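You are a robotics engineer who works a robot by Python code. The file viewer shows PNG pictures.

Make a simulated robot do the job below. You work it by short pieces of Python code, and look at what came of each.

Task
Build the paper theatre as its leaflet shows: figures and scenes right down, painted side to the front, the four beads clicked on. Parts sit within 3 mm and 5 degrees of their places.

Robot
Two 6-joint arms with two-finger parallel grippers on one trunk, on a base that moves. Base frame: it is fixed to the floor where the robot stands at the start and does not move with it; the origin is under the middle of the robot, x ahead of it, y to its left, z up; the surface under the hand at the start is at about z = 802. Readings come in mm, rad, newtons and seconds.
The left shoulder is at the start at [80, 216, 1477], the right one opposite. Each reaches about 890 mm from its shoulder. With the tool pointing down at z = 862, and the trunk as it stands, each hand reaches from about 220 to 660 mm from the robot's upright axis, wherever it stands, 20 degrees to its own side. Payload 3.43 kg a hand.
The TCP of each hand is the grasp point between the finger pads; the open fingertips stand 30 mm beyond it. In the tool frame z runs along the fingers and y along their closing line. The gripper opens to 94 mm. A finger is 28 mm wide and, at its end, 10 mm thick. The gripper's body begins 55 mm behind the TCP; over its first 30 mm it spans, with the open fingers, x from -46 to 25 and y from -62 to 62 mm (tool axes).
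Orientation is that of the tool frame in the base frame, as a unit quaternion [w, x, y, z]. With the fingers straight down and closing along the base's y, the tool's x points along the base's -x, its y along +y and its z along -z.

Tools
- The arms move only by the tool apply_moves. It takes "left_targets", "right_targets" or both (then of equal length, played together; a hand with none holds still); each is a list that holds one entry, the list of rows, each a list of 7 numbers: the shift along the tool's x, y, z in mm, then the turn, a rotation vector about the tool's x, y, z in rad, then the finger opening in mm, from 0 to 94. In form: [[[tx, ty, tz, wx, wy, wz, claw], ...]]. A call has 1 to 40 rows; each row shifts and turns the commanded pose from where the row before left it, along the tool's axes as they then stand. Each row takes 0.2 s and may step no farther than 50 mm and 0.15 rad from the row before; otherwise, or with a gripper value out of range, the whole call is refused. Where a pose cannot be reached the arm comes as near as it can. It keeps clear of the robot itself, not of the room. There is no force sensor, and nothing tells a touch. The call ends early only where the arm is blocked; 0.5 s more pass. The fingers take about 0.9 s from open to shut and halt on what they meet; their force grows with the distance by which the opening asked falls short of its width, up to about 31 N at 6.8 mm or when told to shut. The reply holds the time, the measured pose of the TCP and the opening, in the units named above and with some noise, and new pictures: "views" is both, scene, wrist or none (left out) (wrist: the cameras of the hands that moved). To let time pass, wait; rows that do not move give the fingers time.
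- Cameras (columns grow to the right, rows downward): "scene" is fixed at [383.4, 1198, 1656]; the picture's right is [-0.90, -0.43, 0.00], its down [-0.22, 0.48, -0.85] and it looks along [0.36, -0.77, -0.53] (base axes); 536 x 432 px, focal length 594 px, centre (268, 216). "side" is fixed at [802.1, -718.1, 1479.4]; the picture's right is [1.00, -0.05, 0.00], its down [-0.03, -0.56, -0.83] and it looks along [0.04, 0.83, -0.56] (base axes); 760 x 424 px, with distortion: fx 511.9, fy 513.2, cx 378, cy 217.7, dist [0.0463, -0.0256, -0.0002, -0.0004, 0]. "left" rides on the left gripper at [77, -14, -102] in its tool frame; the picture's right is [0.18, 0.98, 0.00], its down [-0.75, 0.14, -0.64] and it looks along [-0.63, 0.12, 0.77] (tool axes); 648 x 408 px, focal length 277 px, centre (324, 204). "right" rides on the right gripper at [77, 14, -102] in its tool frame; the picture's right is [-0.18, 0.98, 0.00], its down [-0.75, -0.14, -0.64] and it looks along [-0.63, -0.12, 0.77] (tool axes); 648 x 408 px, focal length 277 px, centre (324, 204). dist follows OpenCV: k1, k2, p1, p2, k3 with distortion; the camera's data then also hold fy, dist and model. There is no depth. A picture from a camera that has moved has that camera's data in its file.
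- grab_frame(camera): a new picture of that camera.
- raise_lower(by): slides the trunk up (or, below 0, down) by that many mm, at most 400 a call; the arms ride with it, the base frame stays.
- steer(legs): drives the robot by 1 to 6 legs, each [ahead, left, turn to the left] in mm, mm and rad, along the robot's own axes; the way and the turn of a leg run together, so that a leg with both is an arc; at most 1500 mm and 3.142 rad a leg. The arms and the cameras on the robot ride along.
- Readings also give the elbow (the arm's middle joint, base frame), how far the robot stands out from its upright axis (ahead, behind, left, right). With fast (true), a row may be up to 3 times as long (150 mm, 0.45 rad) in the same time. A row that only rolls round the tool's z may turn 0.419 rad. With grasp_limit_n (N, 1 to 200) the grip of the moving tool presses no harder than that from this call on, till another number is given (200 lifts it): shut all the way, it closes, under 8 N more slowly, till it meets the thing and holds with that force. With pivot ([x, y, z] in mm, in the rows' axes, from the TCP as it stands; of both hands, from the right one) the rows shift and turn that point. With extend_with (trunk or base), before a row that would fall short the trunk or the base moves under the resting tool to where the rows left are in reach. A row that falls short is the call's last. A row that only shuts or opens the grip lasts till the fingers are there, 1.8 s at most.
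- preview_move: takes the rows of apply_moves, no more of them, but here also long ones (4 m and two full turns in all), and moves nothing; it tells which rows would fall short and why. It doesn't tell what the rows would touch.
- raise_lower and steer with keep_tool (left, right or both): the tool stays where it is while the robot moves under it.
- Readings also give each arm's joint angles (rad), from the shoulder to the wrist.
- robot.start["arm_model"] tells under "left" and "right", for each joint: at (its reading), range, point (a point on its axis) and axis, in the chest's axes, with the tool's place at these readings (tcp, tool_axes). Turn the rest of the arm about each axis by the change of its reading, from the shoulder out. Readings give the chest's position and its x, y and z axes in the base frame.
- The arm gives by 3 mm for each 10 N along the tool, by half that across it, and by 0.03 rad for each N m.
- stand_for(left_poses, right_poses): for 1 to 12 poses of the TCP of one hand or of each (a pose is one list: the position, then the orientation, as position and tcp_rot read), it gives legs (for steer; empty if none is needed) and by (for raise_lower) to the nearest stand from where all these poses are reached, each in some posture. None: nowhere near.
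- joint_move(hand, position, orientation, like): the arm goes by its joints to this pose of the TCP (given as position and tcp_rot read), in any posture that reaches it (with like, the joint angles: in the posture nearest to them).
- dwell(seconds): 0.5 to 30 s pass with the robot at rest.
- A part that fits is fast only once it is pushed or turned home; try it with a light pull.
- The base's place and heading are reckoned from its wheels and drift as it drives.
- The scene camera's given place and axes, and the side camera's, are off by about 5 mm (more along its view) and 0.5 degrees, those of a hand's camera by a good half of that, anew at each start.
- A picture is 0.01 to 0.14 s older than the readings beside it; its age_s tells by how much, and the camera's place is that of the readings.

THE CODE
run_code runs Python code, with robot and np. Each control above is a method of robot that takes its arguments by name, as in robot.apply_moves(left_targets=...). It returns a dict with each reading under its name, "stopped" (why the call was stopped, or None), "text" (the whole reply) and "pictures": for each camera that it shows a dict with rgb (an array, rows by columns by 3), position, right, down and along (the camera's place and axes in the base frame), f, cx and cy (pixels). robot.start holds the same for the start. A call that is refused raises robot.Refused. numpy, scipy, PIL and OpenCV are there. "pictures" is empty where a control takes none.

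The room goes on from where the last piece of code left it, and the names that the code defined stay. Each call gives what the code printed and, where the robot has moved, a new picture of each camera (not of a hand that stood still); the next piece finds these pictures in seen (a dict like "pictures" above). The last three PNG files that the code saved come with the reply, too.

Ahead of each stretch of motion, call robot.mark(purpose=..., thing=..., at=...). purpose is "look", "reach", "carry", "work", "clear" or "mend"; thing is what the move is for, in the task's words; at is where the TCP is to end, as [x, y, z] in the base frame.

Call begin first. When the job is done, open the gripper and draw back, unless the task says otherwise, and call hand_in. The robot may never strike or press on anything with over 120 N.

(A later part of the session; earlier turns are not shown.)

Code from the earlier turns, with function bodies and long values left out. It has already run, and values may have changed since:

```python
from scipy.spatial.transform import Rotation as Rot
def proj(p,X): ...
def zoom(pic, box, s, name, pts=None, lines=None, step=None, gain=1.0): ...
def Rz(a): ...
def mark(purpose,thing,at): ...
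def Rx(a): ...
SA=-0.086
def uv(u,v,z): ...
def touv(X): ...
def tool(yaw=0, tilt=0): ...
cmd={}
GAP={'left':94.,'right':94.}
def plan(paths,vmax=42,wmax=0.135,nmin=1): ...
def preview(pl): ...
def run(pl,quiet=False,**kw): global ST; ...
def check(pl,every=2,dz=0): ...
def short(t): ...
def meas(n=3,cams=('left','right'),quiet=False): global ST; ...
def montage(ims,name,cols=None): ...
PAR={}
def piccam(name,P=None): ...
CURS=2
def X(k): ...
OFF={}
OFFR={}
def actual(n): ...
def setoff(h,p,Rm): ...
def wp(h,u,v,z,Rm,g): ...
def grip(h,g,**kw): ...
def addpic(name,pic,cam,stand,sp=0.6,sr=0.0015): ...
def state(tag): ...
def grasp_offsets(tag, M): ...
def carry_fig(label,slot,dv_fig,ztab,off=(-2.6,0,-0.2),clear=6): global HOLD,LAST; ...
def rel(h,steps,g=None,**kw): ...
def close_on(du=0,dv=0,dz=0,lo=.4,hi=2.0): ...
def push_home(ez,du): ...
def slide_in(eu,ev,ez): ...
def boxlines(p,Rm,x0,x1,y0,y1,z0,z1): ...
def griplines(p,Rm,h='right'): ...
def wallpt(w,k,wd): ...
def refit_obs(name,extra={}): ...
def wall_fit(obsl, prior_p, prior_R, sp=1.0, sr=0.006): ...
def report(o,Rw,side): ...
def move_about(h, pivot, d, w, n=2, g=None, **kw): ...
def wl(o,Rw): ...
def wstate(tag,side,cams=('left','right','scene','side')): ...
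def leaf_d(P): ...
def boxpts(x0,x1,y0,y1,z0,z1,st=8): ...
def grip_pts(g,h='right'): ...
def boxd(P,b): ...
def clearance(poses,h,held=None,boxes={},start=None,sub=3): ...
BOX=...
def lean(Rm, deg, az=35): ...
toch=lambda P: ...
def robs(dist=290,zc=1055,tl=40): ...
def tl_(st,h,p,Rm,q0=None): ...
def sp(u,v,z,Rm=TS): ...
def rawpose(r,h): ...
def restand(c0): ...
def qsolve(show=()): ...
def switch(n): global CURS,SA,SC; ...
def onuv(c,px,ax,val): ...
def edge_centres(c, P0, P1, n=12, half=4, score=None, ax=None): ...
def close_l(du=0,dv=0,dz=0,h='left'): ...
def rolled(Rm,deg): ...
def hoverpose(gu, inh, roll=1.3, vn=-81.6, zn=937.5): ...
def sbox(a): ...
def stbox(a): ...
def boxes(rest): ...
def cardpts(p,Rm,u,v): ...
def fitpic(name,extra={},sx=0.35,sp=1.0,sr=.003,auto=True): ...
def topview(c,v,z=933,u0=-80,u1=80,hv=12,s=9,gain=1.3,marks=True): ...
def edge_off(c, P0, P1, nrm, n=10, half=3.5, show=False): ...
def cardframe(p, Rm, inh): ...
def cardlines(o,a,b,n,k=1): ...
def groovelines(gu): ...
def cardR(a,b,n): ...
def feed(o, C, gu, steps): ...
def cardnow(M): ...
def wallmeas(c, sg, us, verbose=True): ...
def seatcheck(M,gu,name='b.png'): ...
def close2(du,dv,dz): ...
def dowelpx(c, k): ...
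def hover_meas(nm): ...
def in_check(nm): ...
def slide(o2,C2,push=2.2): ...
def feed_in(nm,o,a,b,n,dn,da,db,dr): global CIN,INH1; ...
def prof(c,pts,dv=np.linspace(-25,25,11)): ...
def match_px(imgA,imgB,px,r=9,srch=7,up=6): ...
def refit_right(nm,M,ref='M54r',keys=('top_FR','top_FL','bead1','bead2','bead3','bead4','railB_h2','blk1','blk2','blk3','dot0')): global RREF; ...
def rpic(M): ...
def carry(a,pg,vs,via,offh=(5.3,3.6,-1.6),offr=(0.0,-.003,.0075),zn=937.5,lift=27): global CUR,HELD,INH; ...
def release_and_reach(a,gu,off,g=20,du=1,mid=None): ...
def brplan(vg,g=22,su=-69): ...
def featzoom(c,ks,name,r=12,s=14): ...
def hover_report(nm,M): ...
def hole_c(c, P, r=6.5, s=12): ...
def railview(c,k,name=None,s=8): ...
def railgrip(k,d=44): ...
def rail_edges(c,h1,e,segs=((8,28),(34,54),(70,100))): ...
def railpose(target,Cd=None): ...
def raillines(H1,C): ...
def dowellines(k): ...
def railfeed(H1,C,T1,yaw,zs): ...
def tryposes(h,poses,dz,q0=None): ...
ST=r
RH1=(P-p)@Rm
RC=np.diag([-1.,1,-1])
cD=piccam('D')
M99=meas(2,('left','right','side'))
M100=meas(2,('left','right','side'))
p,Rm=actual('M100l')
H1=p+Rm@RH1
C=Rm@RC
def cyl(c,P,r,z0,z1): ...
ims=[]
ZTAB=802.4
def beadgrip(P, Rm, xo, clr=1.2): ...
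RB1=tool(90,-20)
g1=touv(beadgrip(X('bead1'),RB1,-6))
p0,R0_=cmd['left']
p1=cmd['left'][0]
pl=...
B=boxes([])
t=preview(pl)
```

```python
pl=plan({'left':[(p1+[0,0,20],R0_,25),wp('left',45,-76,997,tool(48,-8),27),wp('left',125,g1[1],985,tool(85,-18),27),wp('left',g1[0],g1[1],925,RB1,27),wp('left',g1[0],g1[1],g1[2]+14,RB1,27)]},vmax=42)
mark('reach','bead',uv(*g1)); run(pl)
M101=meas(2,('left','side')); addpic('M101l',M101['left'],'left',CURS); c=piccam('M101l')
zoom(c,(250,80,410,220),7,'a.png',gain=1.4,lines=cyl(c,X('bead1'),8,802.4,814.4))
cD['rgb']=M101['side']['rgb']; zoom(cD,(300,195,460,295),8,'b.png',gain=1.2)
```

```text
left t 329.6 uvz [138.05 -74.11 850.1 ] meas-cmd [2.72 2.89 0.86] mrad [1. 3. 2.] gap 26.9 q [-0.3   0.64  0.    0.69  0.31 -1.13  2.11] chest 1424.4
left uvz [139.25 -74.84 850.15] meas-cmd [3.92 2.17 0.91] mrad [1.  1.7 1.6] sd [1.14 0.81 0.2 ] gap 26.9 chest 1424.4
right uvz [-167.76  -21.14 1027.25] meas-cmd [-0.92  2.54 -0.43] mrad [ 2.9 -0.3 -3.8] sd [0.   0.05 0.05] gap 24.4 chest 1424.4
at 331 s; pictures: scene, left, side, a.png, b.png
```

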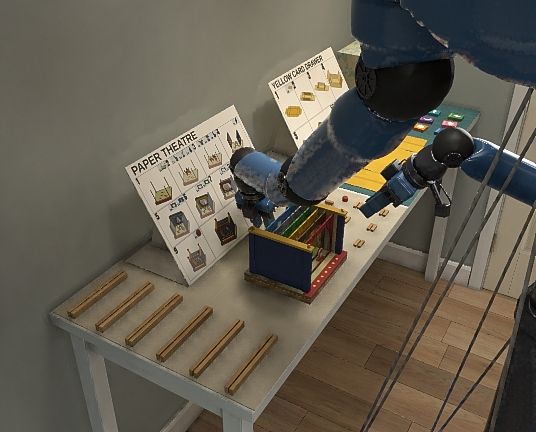

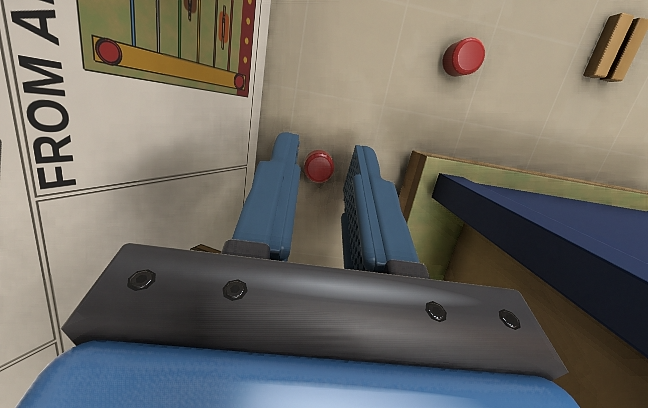

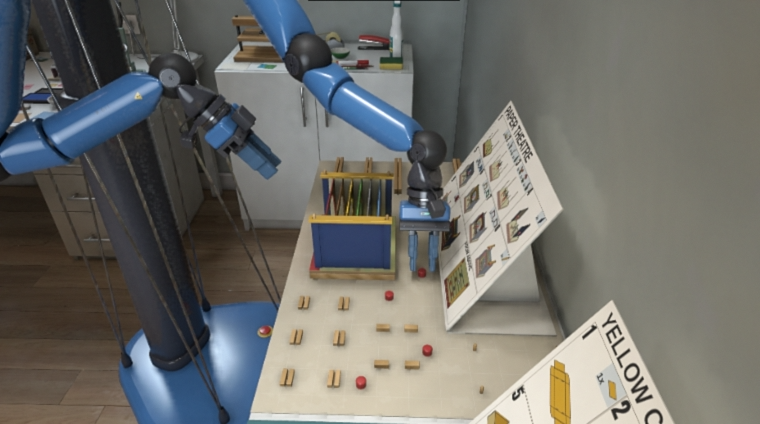

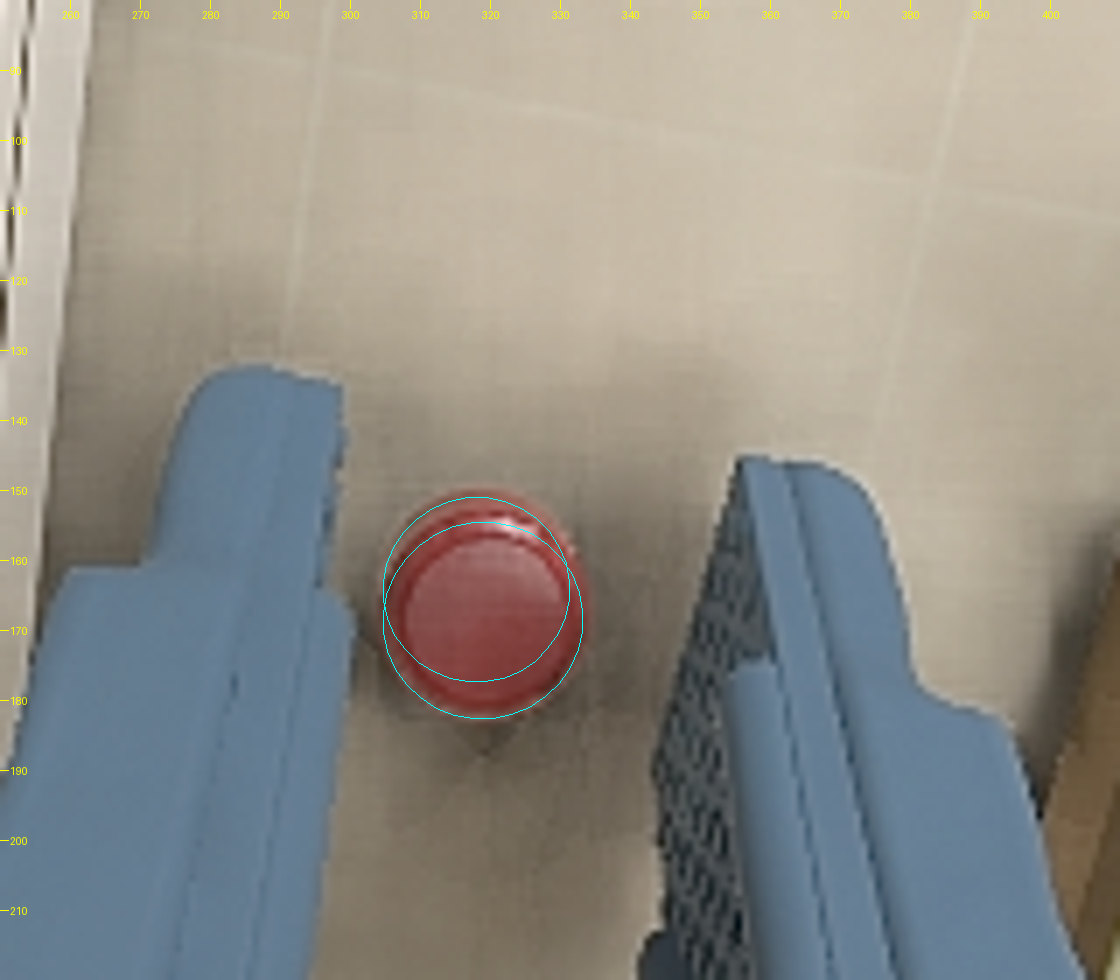

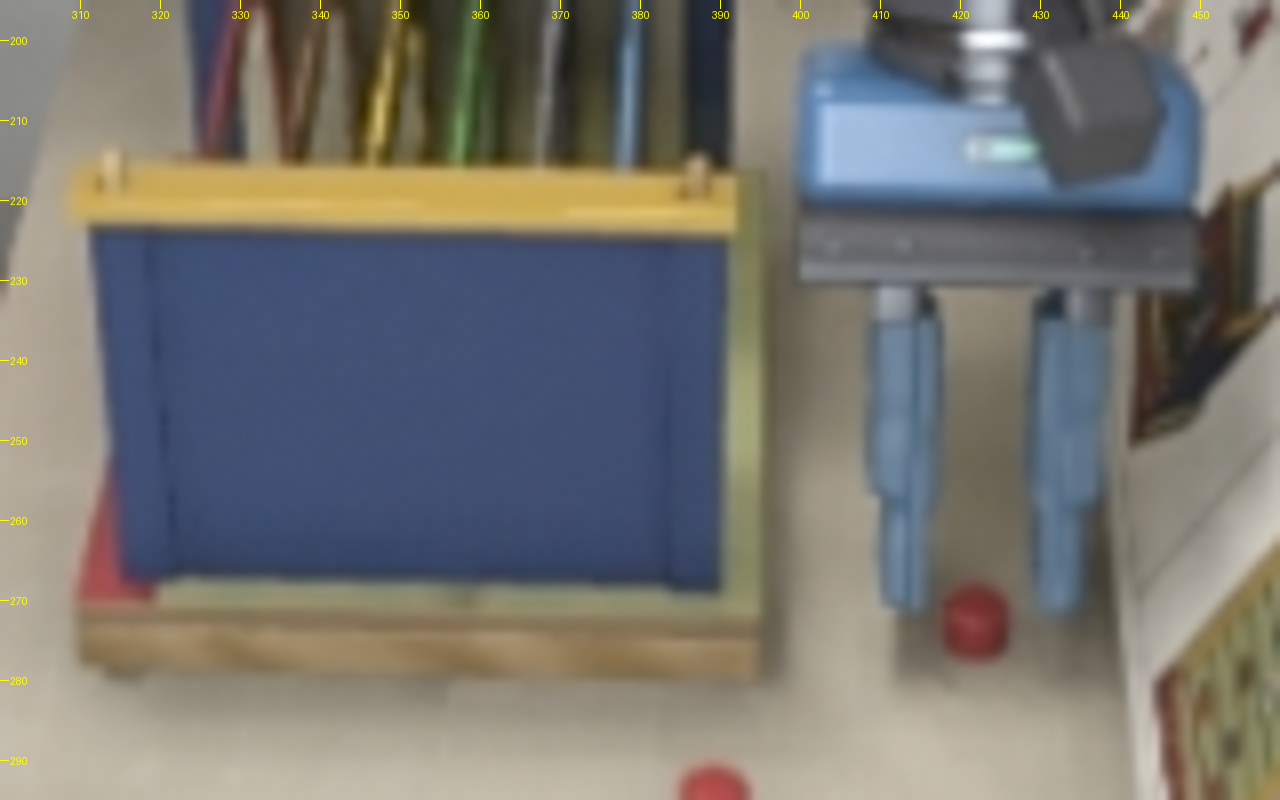

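```python
import inspect
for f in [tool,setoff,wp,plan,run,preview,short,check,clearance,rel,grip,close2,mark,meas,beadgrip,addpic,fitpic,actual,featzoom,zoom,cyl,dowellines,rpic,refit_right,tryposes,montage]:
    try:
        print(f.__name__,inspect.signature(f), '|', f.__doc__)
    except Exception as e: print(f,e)
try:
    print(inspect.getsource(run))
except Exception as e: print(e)
print(cmd,GAP,OFF,OFFR)
print(g1,RB1)
for k in ['top_FL','top_FR','top_BL','top_BR','bead1','bead2','bead3','bead4']: print(k,X(k),touv(X(k)))
```

```text
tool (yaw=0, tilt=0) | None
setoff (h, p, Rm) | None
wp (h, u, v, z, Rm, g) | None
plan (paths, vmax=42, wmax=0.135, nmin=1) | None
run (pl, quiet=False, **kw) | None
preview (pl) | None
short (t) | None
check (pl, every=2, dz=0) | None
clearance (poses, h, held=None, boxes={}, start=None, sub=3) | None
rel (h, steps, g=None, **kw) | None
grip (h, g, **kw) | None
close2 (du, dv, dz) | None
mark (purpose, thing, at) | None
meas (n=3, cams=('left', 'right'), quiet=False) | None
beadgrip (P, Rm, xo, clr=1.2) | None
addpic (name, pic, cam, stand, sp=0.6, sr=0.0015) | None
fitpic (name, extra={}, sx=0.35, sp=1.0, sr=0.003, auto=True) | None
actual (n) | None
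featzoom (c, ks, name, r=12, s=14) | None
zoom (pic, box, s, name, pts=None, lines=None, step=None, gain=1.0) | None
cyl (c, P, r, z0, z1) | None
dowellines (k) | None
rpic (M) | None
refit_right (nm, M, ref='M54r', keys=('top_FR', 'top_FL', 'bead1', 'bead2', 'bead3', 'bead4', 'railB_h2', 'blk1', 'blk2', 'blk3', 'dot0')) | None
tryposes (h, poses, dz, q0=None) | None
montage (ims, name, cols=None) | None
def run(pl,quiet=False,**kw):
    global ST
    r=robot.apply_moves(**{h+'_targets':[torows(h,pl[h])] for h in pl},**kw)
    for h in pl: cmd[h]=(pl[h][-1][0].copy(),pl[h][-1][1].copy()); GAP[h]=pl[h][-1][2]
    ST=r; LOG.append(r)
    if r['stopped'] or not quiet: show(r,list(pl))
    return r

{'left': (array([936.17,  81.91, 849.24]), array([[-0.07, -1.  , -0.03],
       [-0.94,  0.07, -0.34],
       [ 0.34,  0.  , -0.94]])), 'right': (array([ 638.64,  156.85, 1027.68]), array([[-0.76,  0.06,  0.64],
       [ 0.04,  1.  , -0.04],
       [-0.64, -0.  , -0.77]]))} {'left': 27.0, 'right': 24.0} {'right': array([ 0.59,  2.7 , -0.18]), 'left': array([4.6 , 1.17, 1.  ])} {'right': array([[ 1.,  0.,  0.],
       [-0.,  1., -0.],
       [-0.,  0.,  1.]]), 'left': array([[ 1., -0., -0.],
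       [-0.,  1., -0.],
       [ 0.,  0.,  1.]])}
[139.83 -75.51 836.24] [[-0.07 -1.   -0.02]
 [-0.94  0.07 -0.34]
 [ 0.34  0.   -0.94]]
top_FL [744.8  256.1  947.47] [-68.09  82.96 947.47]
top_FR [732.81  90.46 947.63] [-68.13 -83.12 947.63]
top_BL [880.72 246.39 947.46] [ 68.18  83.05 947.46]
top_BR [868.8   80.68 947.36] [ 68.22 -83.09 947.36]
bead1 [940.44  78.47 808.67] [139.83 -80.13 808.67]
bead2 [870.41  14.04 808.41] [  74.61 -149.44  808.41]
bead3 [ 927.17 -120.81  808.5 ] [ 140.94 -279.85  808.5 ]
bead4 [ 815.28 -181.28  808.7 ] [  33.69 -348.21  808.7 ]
at 331 s; pictures: none, as the robot has not moved
```

```python
from PIL import Image
for c in ['left','side','right']:
    p=robot.grab_frame(camera=c)
    p=p['pictures'][c]
    Image.fromarray(p['rgb']).resize((p['rgb'].shape[1]*2,p['rgb'].shape[0]*2),Image.LANCZOS).save(f'g_{c}.png')
print(B)
```

```text
{'wallL': (-75, 75, 76, 90, 820, 933), 'wallR': (-75, 75, -90, -76, 820, 933), 'FL': (-71.1, -65.1, 79.85, 85.85, 820, 947), 'BL': (65.1, 71.1, 79.85, 85.85, 820, 947), 'FR': (-71.1, -65.1, -85.85, -79.85, 820, 947), 'BR': (65.1, 71.1, -85.85, -79.85, 820, 947), 'placed': (-51, 52, -83, 83, 823, 932.4), 'railL': (-78, 79, 75, 91, 933, 940), 'railR': (-78, 79, -91, -75, 933, 940), 'stage': (-86, 86, -100, 100, 802, 824), 'rhand': (-260, -140, -70, 30, 990, 1130)}
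at 331 s; pictures: g_left.png, g_side.png, g_right.png
```

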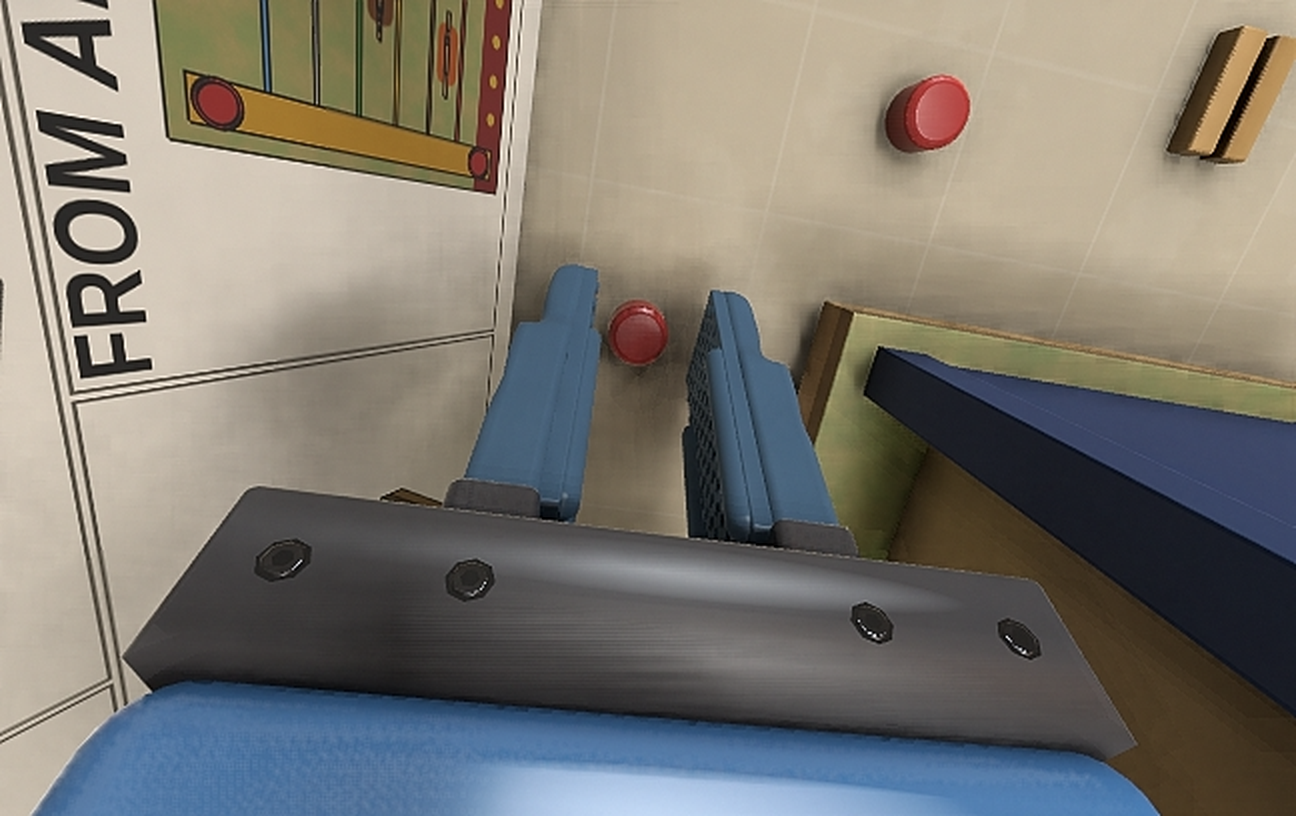

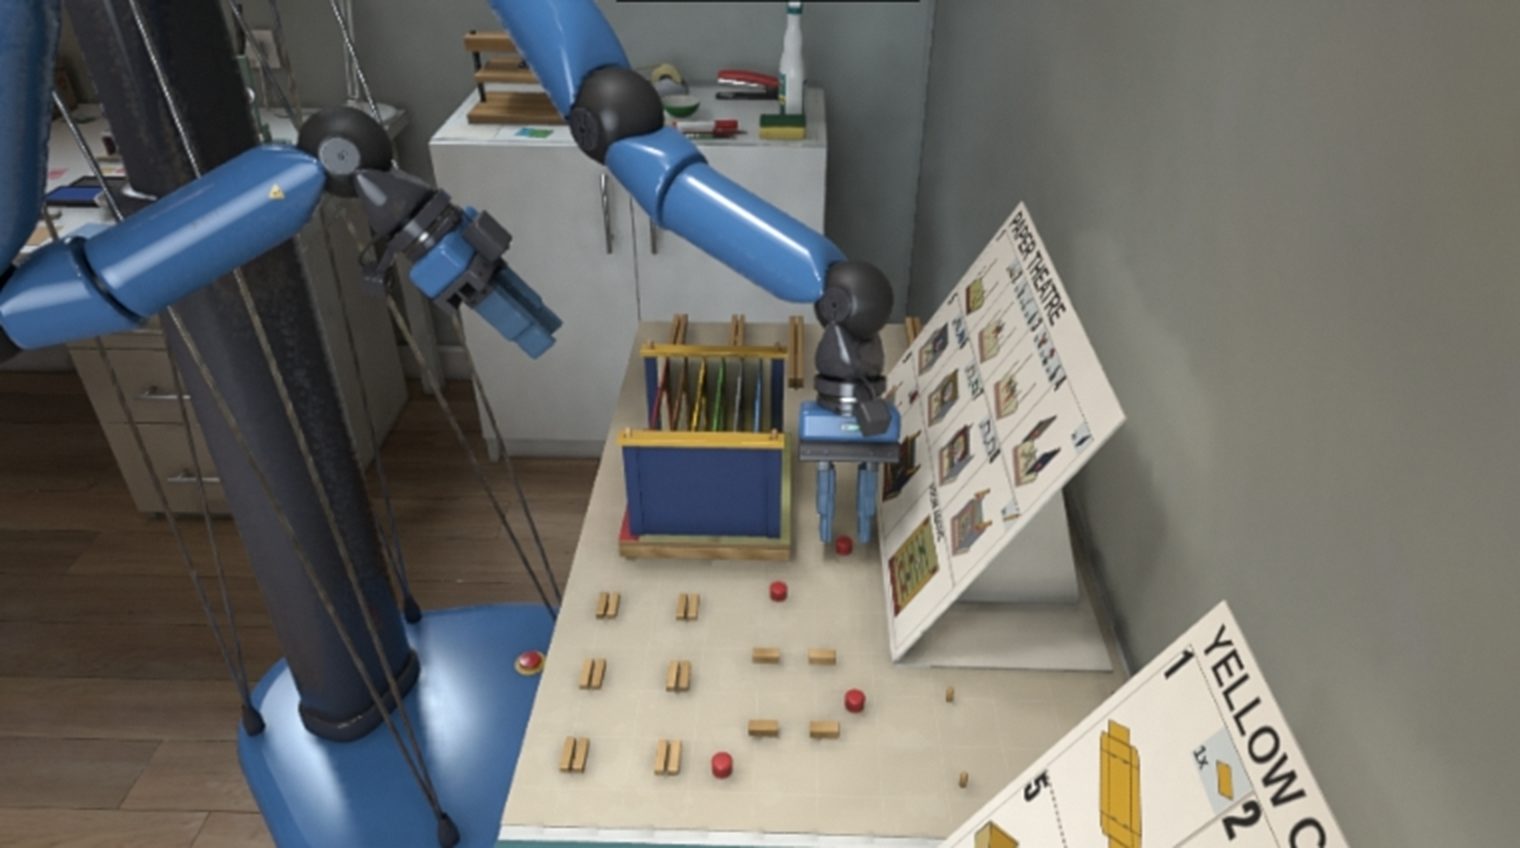

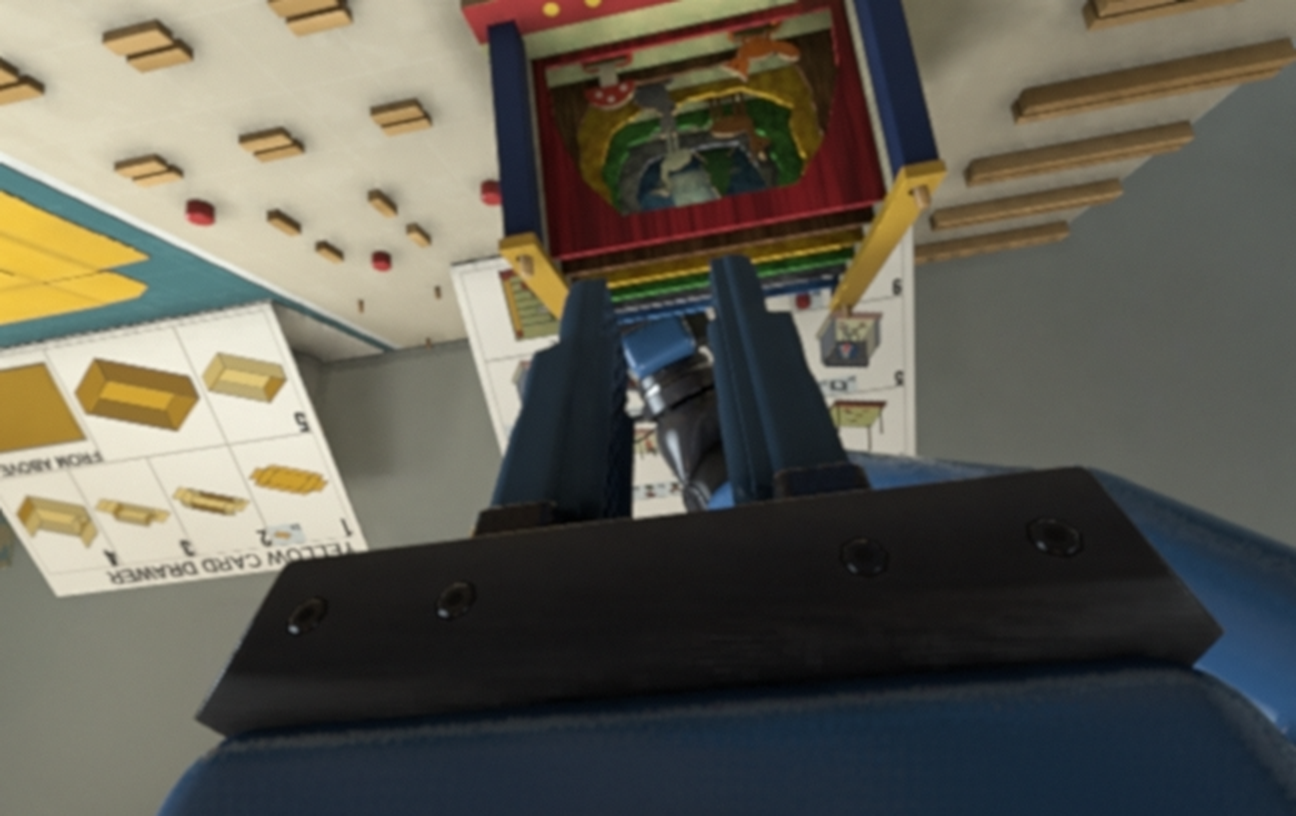

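```python
print(touv(actual('M101l')[0]),touv(cmd['left'][0]))
print(Rot.from_matrix(actual('M101l')[1]@RB1.T).as_rotvec()@Rz(SA)*1000)
```

```text
[139.25 -74.84 850.15] [135.33 -77.01 849.24]
[-2.05  4.73  1.64]
at 331 s; pictures: none, as the robot has not moved
```

```python
mark('reach','bead',uv(139.7,-75.7,836.8))
rel('left',[(0.2,-0.4,-6),(0.1,-0.3,-5),(0,-0.1,-2.3)],grasp_limit_n=200)
grip('left',0)
M102=meas(3,('left','side'))
addpic('M102l',M102['left'],'left',CURS)
c=piccam('M102l')
zoom(c,(260,110,400,230),8,'a.png',gain=1.2)
cD['rgb']=M102['side']['rgb']
q=proj(cD,X('bead1'))[0]; x0,y0=int(q[0]),int(q[1])
zoom(cD,(x0-30,y0-30,x0+30,y0+20),14,'b.png',lines=cyl(cD,X('bead1'),8,802.4,814.4))
```

```text
left t 331.6 uvz [140.24 -73.86 835.6 ] meas-cmd [ 4.61  3.95 -0.34] mrad [1. 3. 2.] gap 26.9 q [-0.3   0.68  0.    0.57  0.33 -1.06  2.08] chest 1424.4
left t 332.4 uvz [140.54 -73.93 836.1 ] meas-cmd [4.92 3.87 0.16] mrad [1. 3. 2.] gap 15.5 q [-0.3   0.68  0.    0.57  0.33 -1.06  2.08] chest 1424.4
left uvz [140.21 -73.98 836.53] meas-cmd [4.59 3.82 0.59] mrad [1.6 2.  2.9] sd [0.34 0.04 0.53] gap 15.5 chest 1424.4
right uvz [-167.76  -21.09 1027.3 ] meas-cmd [-0.92  2.59 -0.38] mrad [ 2.9 -0.3 -3.8] sd [0. 0. 0.] gap 24.4 chest 1424.4
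at 334 s; pictures: scene, left, side, a.png, b.png
```

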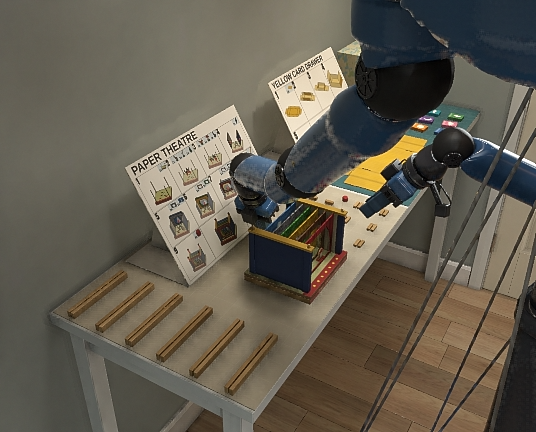

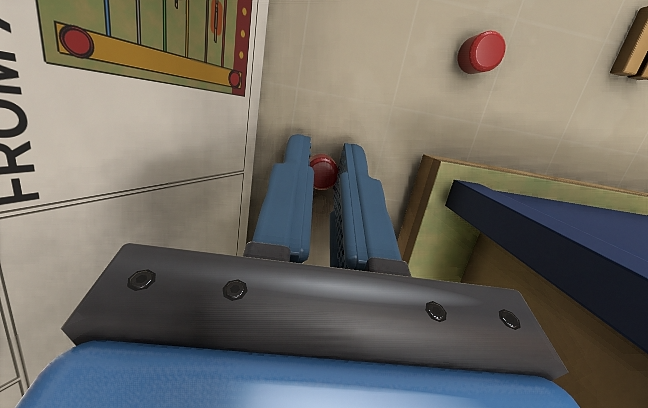

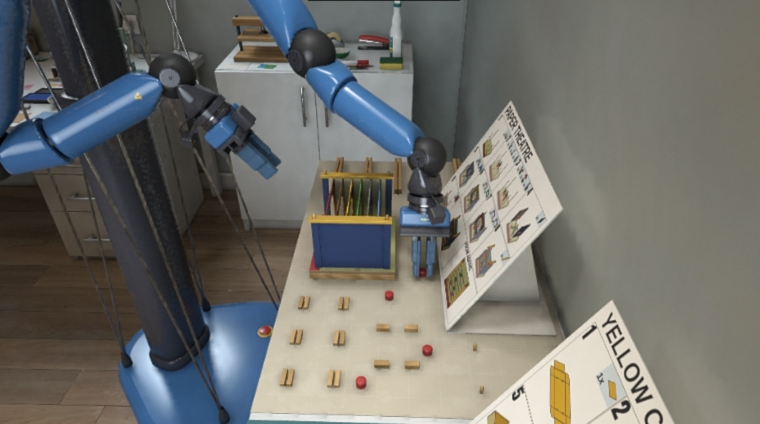

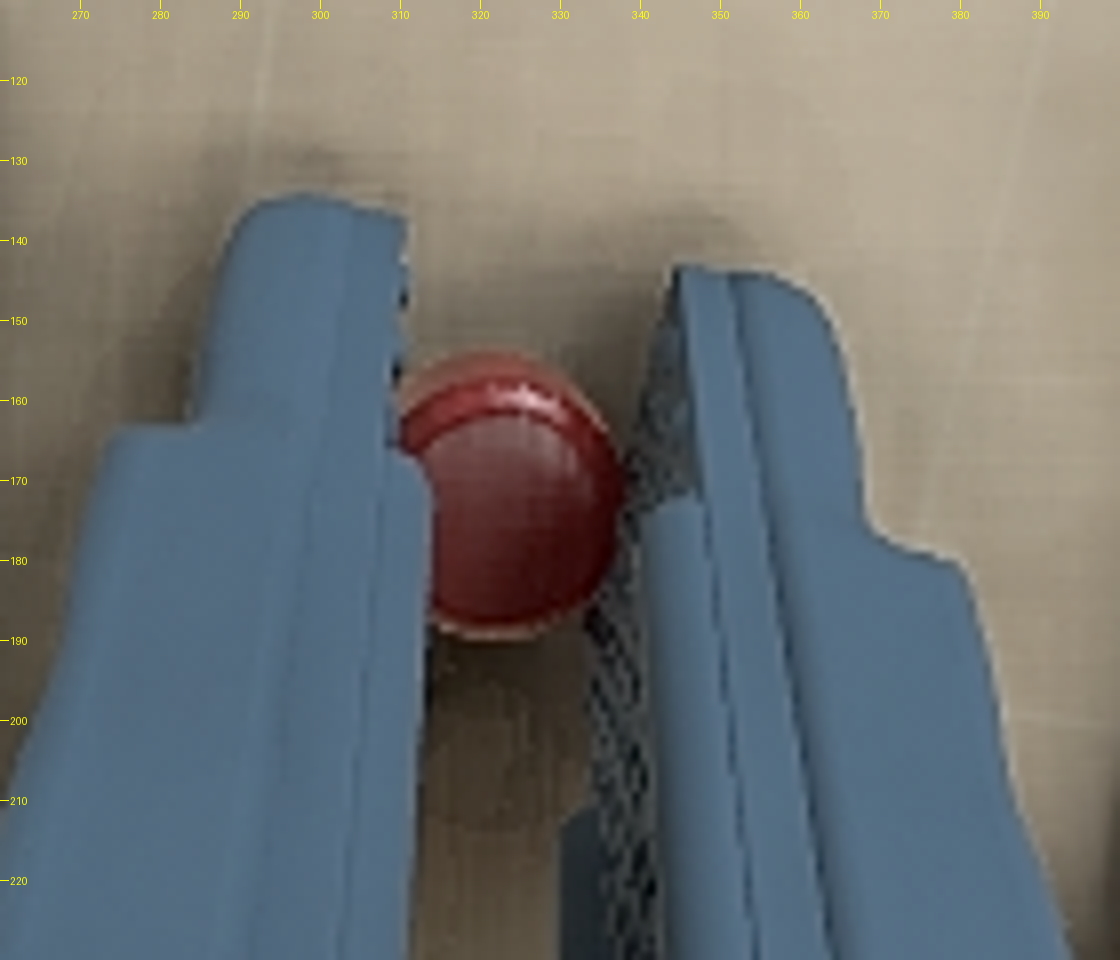

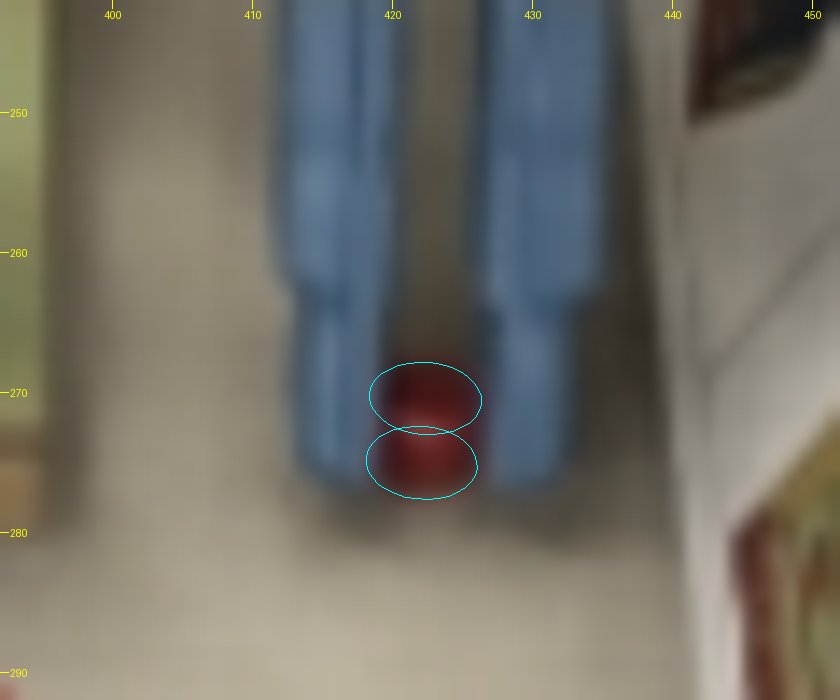

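```python
PAR['pic_M102l']=PAR['pic_M101l'].copy()
c=piccam('M102l'); p,Rm=actual('M102l'); print(touv(p),PAR['pic_M102l'][:3]@Rz(SA))
P=onuv(c,(321.7,174.5),2,814.4); print('top centre',P); 
Pb=uv(*P); print('tool',(Pb-p)@Rm)
def beadlines(P,z0): 
    t=np.linspace(0,2*np.pi,33); return [[np.r_[P[:2],0]+[r*np.cos(a),r*np.sin(a),z0+z] for a in t] for r,z in((8,0),(8,10.5),(6.5,12))]
montage([zoom(c,(295,145,350,200),14,None,lines=beadlines(Pb,802.4),gain=1.3),zoom(c,(455,25,510,80),14,None,lines=beadlines(X('bead2'),802.4),gain=1.3)],'a.png')
```

```text
[140.21 -73.98 836.53] [0. 0. 0.]
top centre [140.13 -79.51 814.4 ]
tool [-2.41 -0.01 22.68]
at 334 s; pictures: a.png
```

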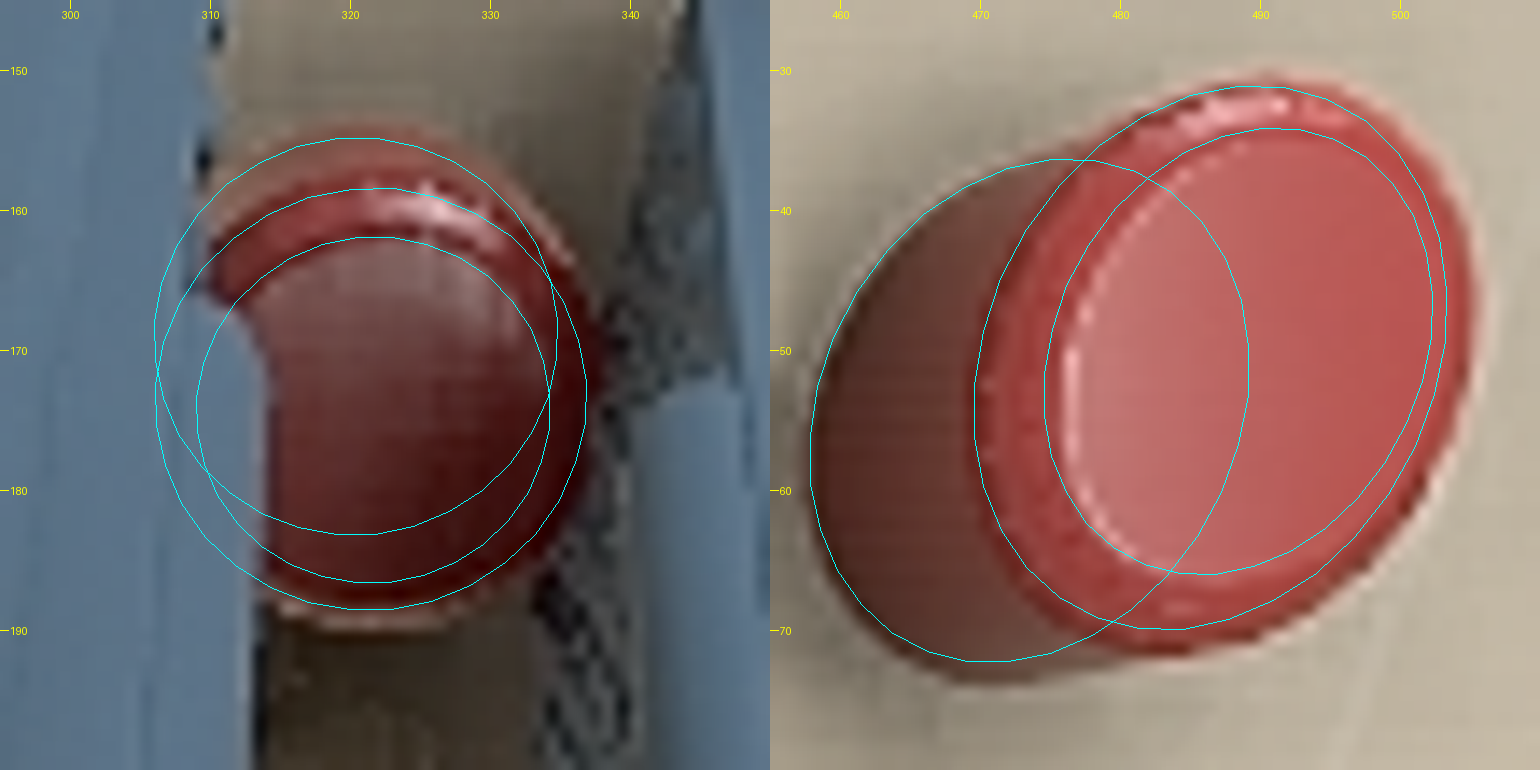

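```python
P=onuv(c,(322.1,174.3),2,814.4); Pb=uv(P[0],P[1],802.4)
BT=(Pb-p)@Rm; BAX=np.array([0,0,1.])@Rm; print('bead bottom in tool',BT,'axis',BAX)
BR_=Rm.copy()
def beadpts(BT,BAX):
    a=np.cross(BAX,[0,1,0]); a/=np.linalg.norm(a); b=np.cross(BAX,a)
    return np.array([BT+8.5*(np.cos(t)*a+np.sin(t)*b)+z*BAX for t in np.linspace(0,2*np.pi,12,endpoint=False) for z in (0,12)]+[BT])
def beadtarget(k,h_,Rm,BT): return touv(X('top_'+k)+[0,0,h_]-Rm@BT)
OFF['left']=Rz(SA)@np.array([5.1,3.0,0.6]); OFFR['left']=np.eye(3)
T=beadtarget('FL',3.5,Rm,BT); print(T)
Rc=cmd['left'][1]
c0_=touv(cmd['left'][0]+OFF['left'])
path=[wp('left',c0_[0]-1,c0_[1],900,Rc,0),wp('left',c0_[0]-3,c0_[1]+2,965,Rc,0),wp('left',112,-52,998,Rc,0),wp('left',-45,70,998,Rc,0),wp('left',T[0],T[1],T[2]+6,Rc,0),wp('left',*T,Rc,0)]
pl=plan({'left':path}); print(len(pl['left'])); print(preview(pl)); check(pl)
clearance(pl['left'],'left',held=beadpts(BT,BAX),boxes=B)
```

```text
bead bottom in tool [-6.4   0.12 34.  ] axis [ 0.34  0.   -0.94]
[-67.82  88.62 985.1 ]
12
every row is in reach
left 0 [135.36 -77.81 858.83] tip [135.28 -88.15 830.67] q [-0.31  0.62  0.    0.75  0.3  -1.17  2.13] err 0.0 elb [ 308.17  142.53 -273.8 ]
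left 2 [133.91 -77.25 935.11] tip [133.83 -87.59 906.95] q [-0.31  0.56  0.    1.1   0.28 -1.45  2.22] err 0.0 elb [ 291.74  147.6  -287.95]
left 4 [108.77 -56.49 997.17] tip [108.68 -66.84 969.01] q [-0.31  0.47  0.    1.44  0.28 -1.69  2.29] err 0.0 elb [ 268.29  155.63 -305.51]
left 6 [ 48.56  -9.63 997.4 ] tip [ 48.48 -19.98 969.24] q [-0.31  0.27  0.    1.75  0.29 -1.8   2.32] err 0.0 elb [ 205.01  176.06 -339.46]
left 8 [-11.89  36.92 997.4 ] tip [-11.98  26.57 969.24] q [-0.3   0.07  0.    2.01  0.29 -1.86  2.33] err 0.0 elb [ 139.3   196.95 -358.62]
left 10 [-65.54  79.56 995.28] tip [-65.63  69.21 967.12] q [-0.3  -0.11  0.    2.21  0.3  -1.87  2.33] err 0.0 elb [  75.26  217.01 -364.01]
left 11 [-72.92  85.62 984.5 ] tip [-73.01  75.27 956.34] q [-0.3  -0.15  0.    2.21  0.29 -1.83  2.32] err 0.0 elb [  61.71  221.13 -363.56]
{'hand/leaflet': (23.8, 0), 'hand/wallL': (19.1, 11), 'hand/wallR': (15.4, 1), 'hand/FL': (7.6, 11), 'hand/BR': (19.1, 1), 'hand/placed': (22.5, 11), 'hand/railL': (12.1, 11), 'hand/railR': (11.4, 1), 'hand/stage': (41.6, 0), 'hand/rhand': (56.2, 10), 'held/leaflet': (24.7, 0), 'held/wallL': (18.0, 11), 'held/wallR': (42.3, 5), 'held/FL': (4.0, 11), 'held/BR': (38.2, 5), 'held/placed': (20.5, 11), 'held/railL': (11.0, 11), 'held/railR': (35.2, 5), 'held/stage': (45.8, 0)}
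at 334 s; pictures: scene, side
```

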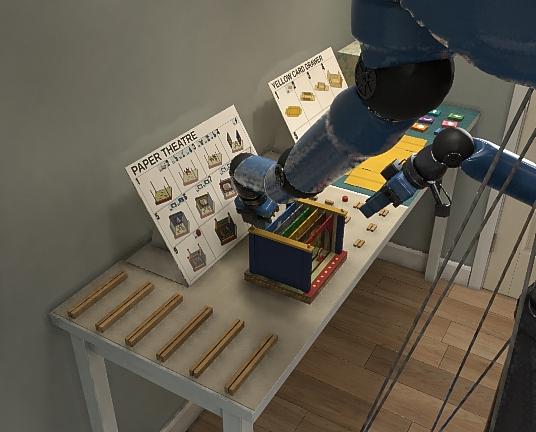

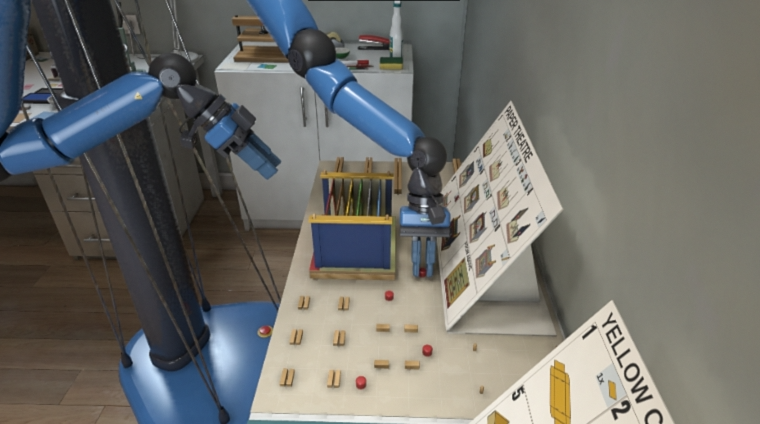

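```python
mark('carry','bead',uv(T[0],T[1],T[2]-11.5))
run(pl)
M103=meas(3,('left','right','side'))
addpic('M103l',M103['left'],'left',CURS)
try: fitpic('M103l')
except Exception as e: print(e)
c=piccam('M103l'); p,Rm=actual('M103l'); Pb=p+Rm@BT; print('bead bottom',touv(Pb),'dowel',touv(X('top_FL')))
zoom(c,(240,100,420,260),6,'a.png',gain=1.3,lines=beadlines(Pb,Pb[2])+dowellines('top_FL'))
cr=rpic(M103); q=proj(cr,X('top_FL'))[0]; x0,y0=int(q[0]),int(q[1])
cD['rgb']=M103['side']['rgb']; q=proj(cD,X('top_FL'))[0]; x1,y1=int(q[0]),int(q[1])
montage([zoom(cr,(x0-25,y0-20,x0+25,y0+35),12,None,gain=1.5),zoom(cr,(x0-25,y0-20,x0+25,y0+35),12,None,gain=1.5,lines=beadlines(Pb,Pb[2])+dowellines('top_FL'))],'b.png')
montage([zoom(cD,(x1-16,y1-20,x1+16,y1+12),18,None,gain=1.3),zoom(cD,(x1-16,y1-20,x1+16,y1+12),18,None,gain=1.3,lines=beadlines(Pb,Pb[2])+dowellines('top_FL'))],'c.png')
```

```text
left t 336.8 uvz [-68.86  88.11 985.4 ] meas-cmd [4.06 2.49 0.9 ] mrad [1. 3. 2.] gap 15.5 q [-0.28 -0.15  0.    2.21  0.3  -1.84  2.31] chest 1424.4
left uvz [-69.76  88.38 984.72] meas-cmd [3.16 2.76 0.22] mrad [1.6 2.6 2. ] sd [0.73 0.77 0.45] gap 15.5 chest 1424.4
right uvz [-167.46  -20.7  1026.89] meas-cmd [-0.62  2.98 -0.79] mrad [ 1.8  0.1 -3. ] sd [0.5  0.31 0.41] gap 24.4 chest 1424.4
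M103l {'dot2': 0.03, 'dot3': 0.01, 'dot4': 0.01, 'dot5': 0.07, 'dot6': 0.07} 
 actual [-69.44  88.09 984.95] d [ 0.32 -0.29  0.23] [-0.61 -0.45 -0.43]
bead bottom [-69.72  82.4  950.83] dowel [-68.09  82.96 947.47]
at 338 s; pictures: scene, left, side, a.png, b.png, c.png
```

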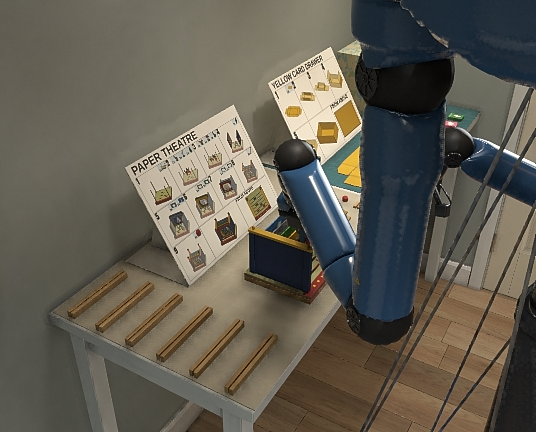

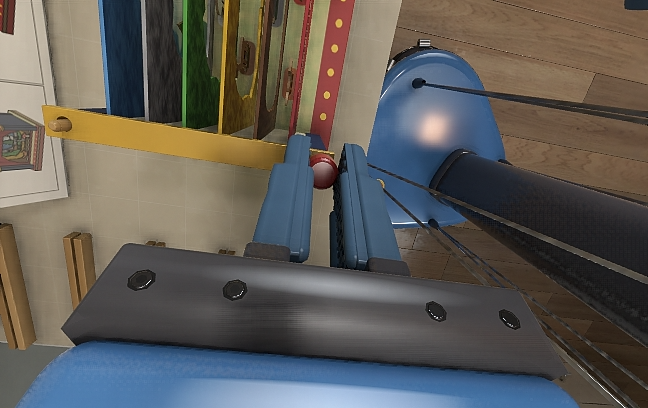

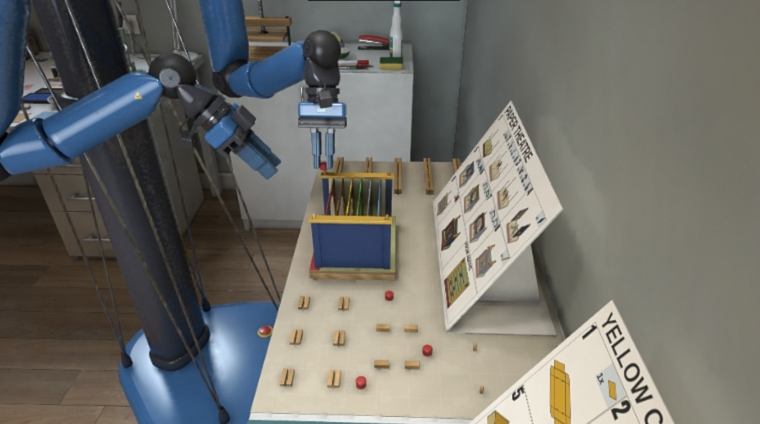

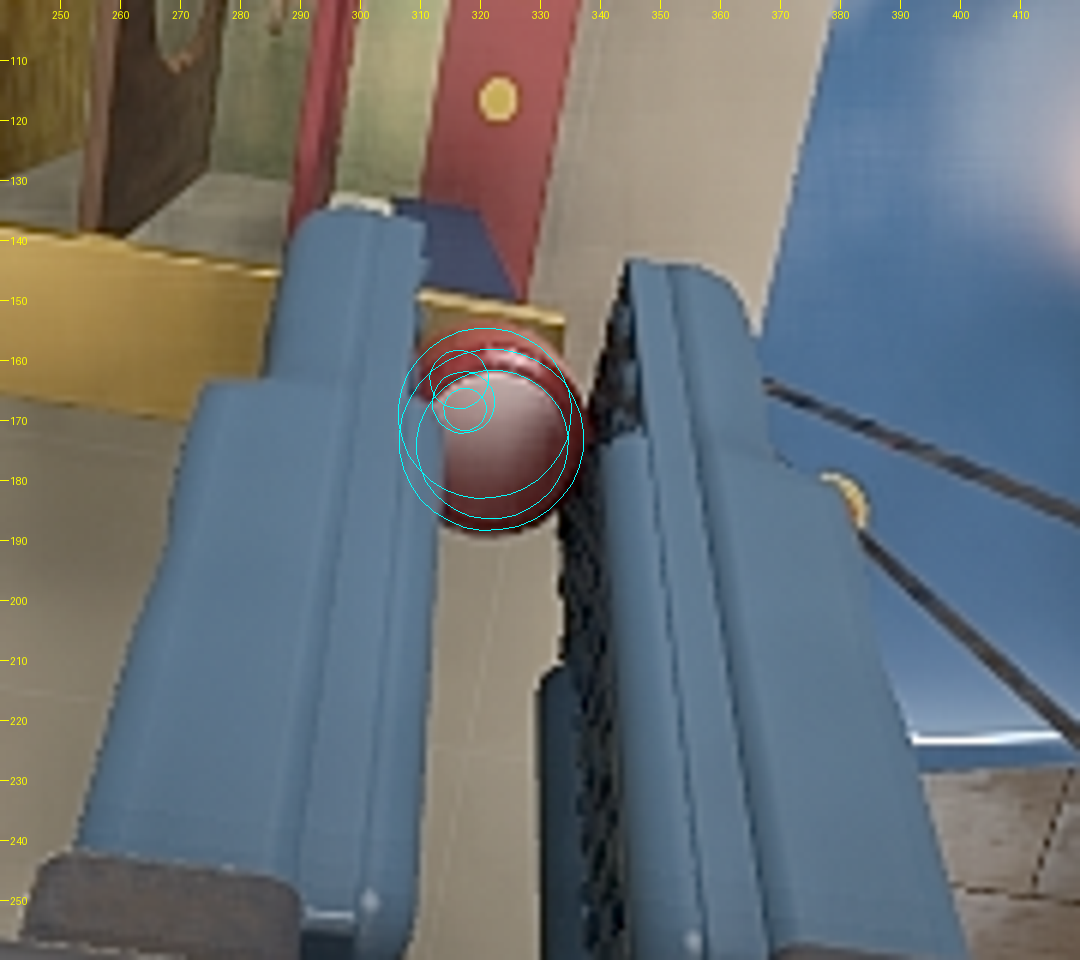

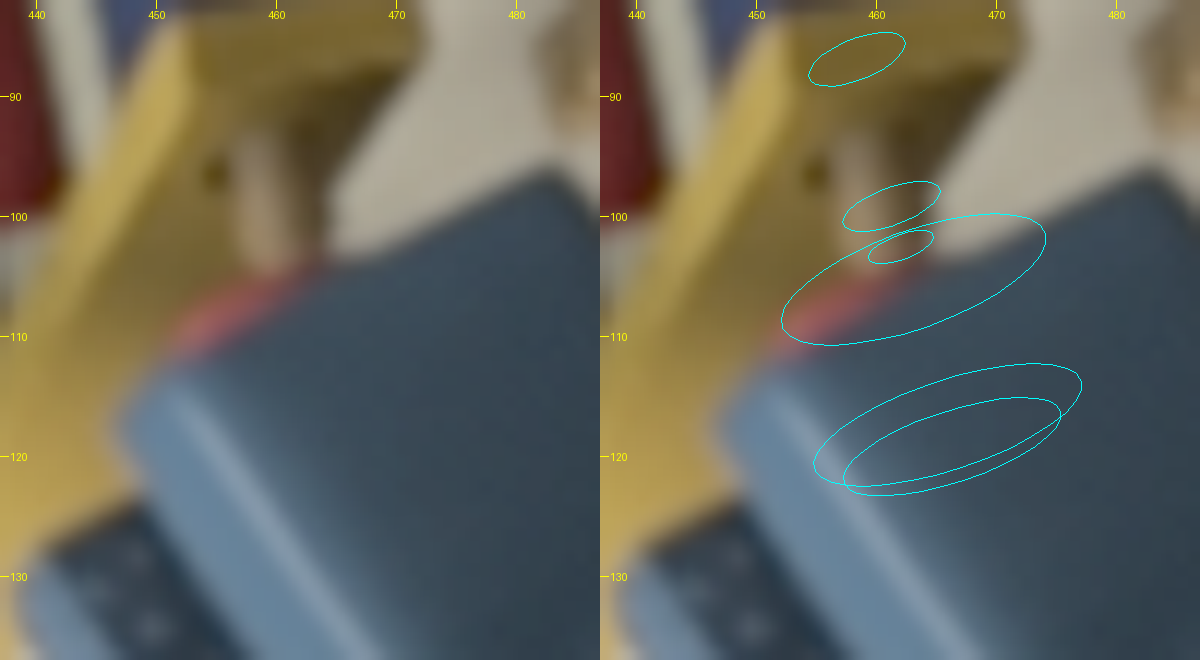

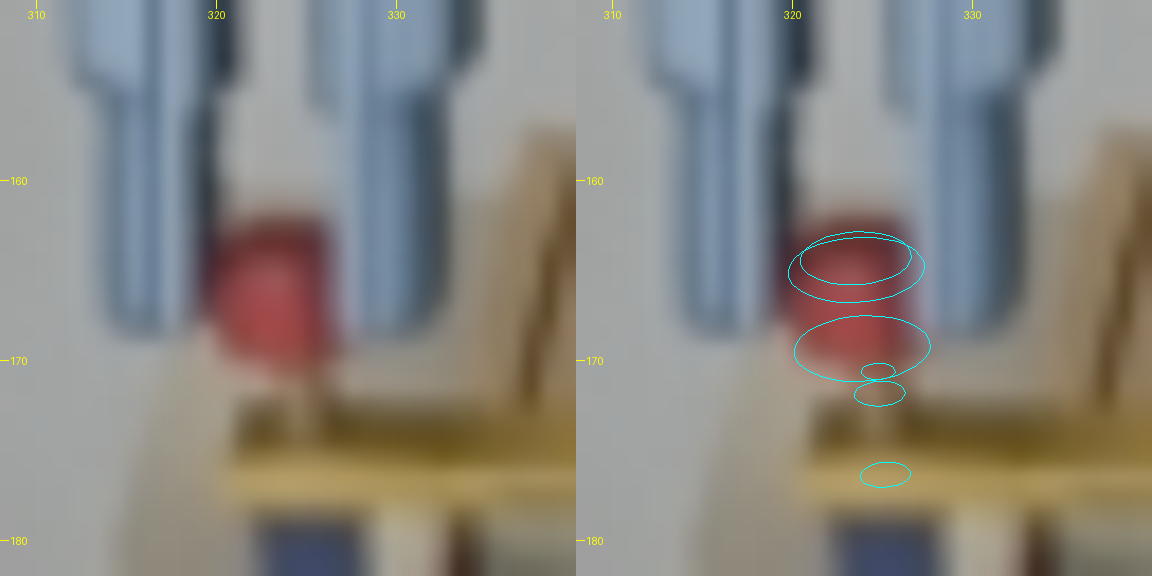

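```python
f=featzoom(c,['top_BL'],'a.png',r=18,s=20)
L=[[uv(-78,75,939.6),uv(78,75,939.6),uv(78,91,939.6),uv(-78,91,939.6),uv(-78,75,939.6)]]
zoom(c,(30,90,350,190),5,'b.png',gain=1.3,lines=L+dowellines('top_BL'))
```

```text
at 338 s; pictures: a.png, b.png
```

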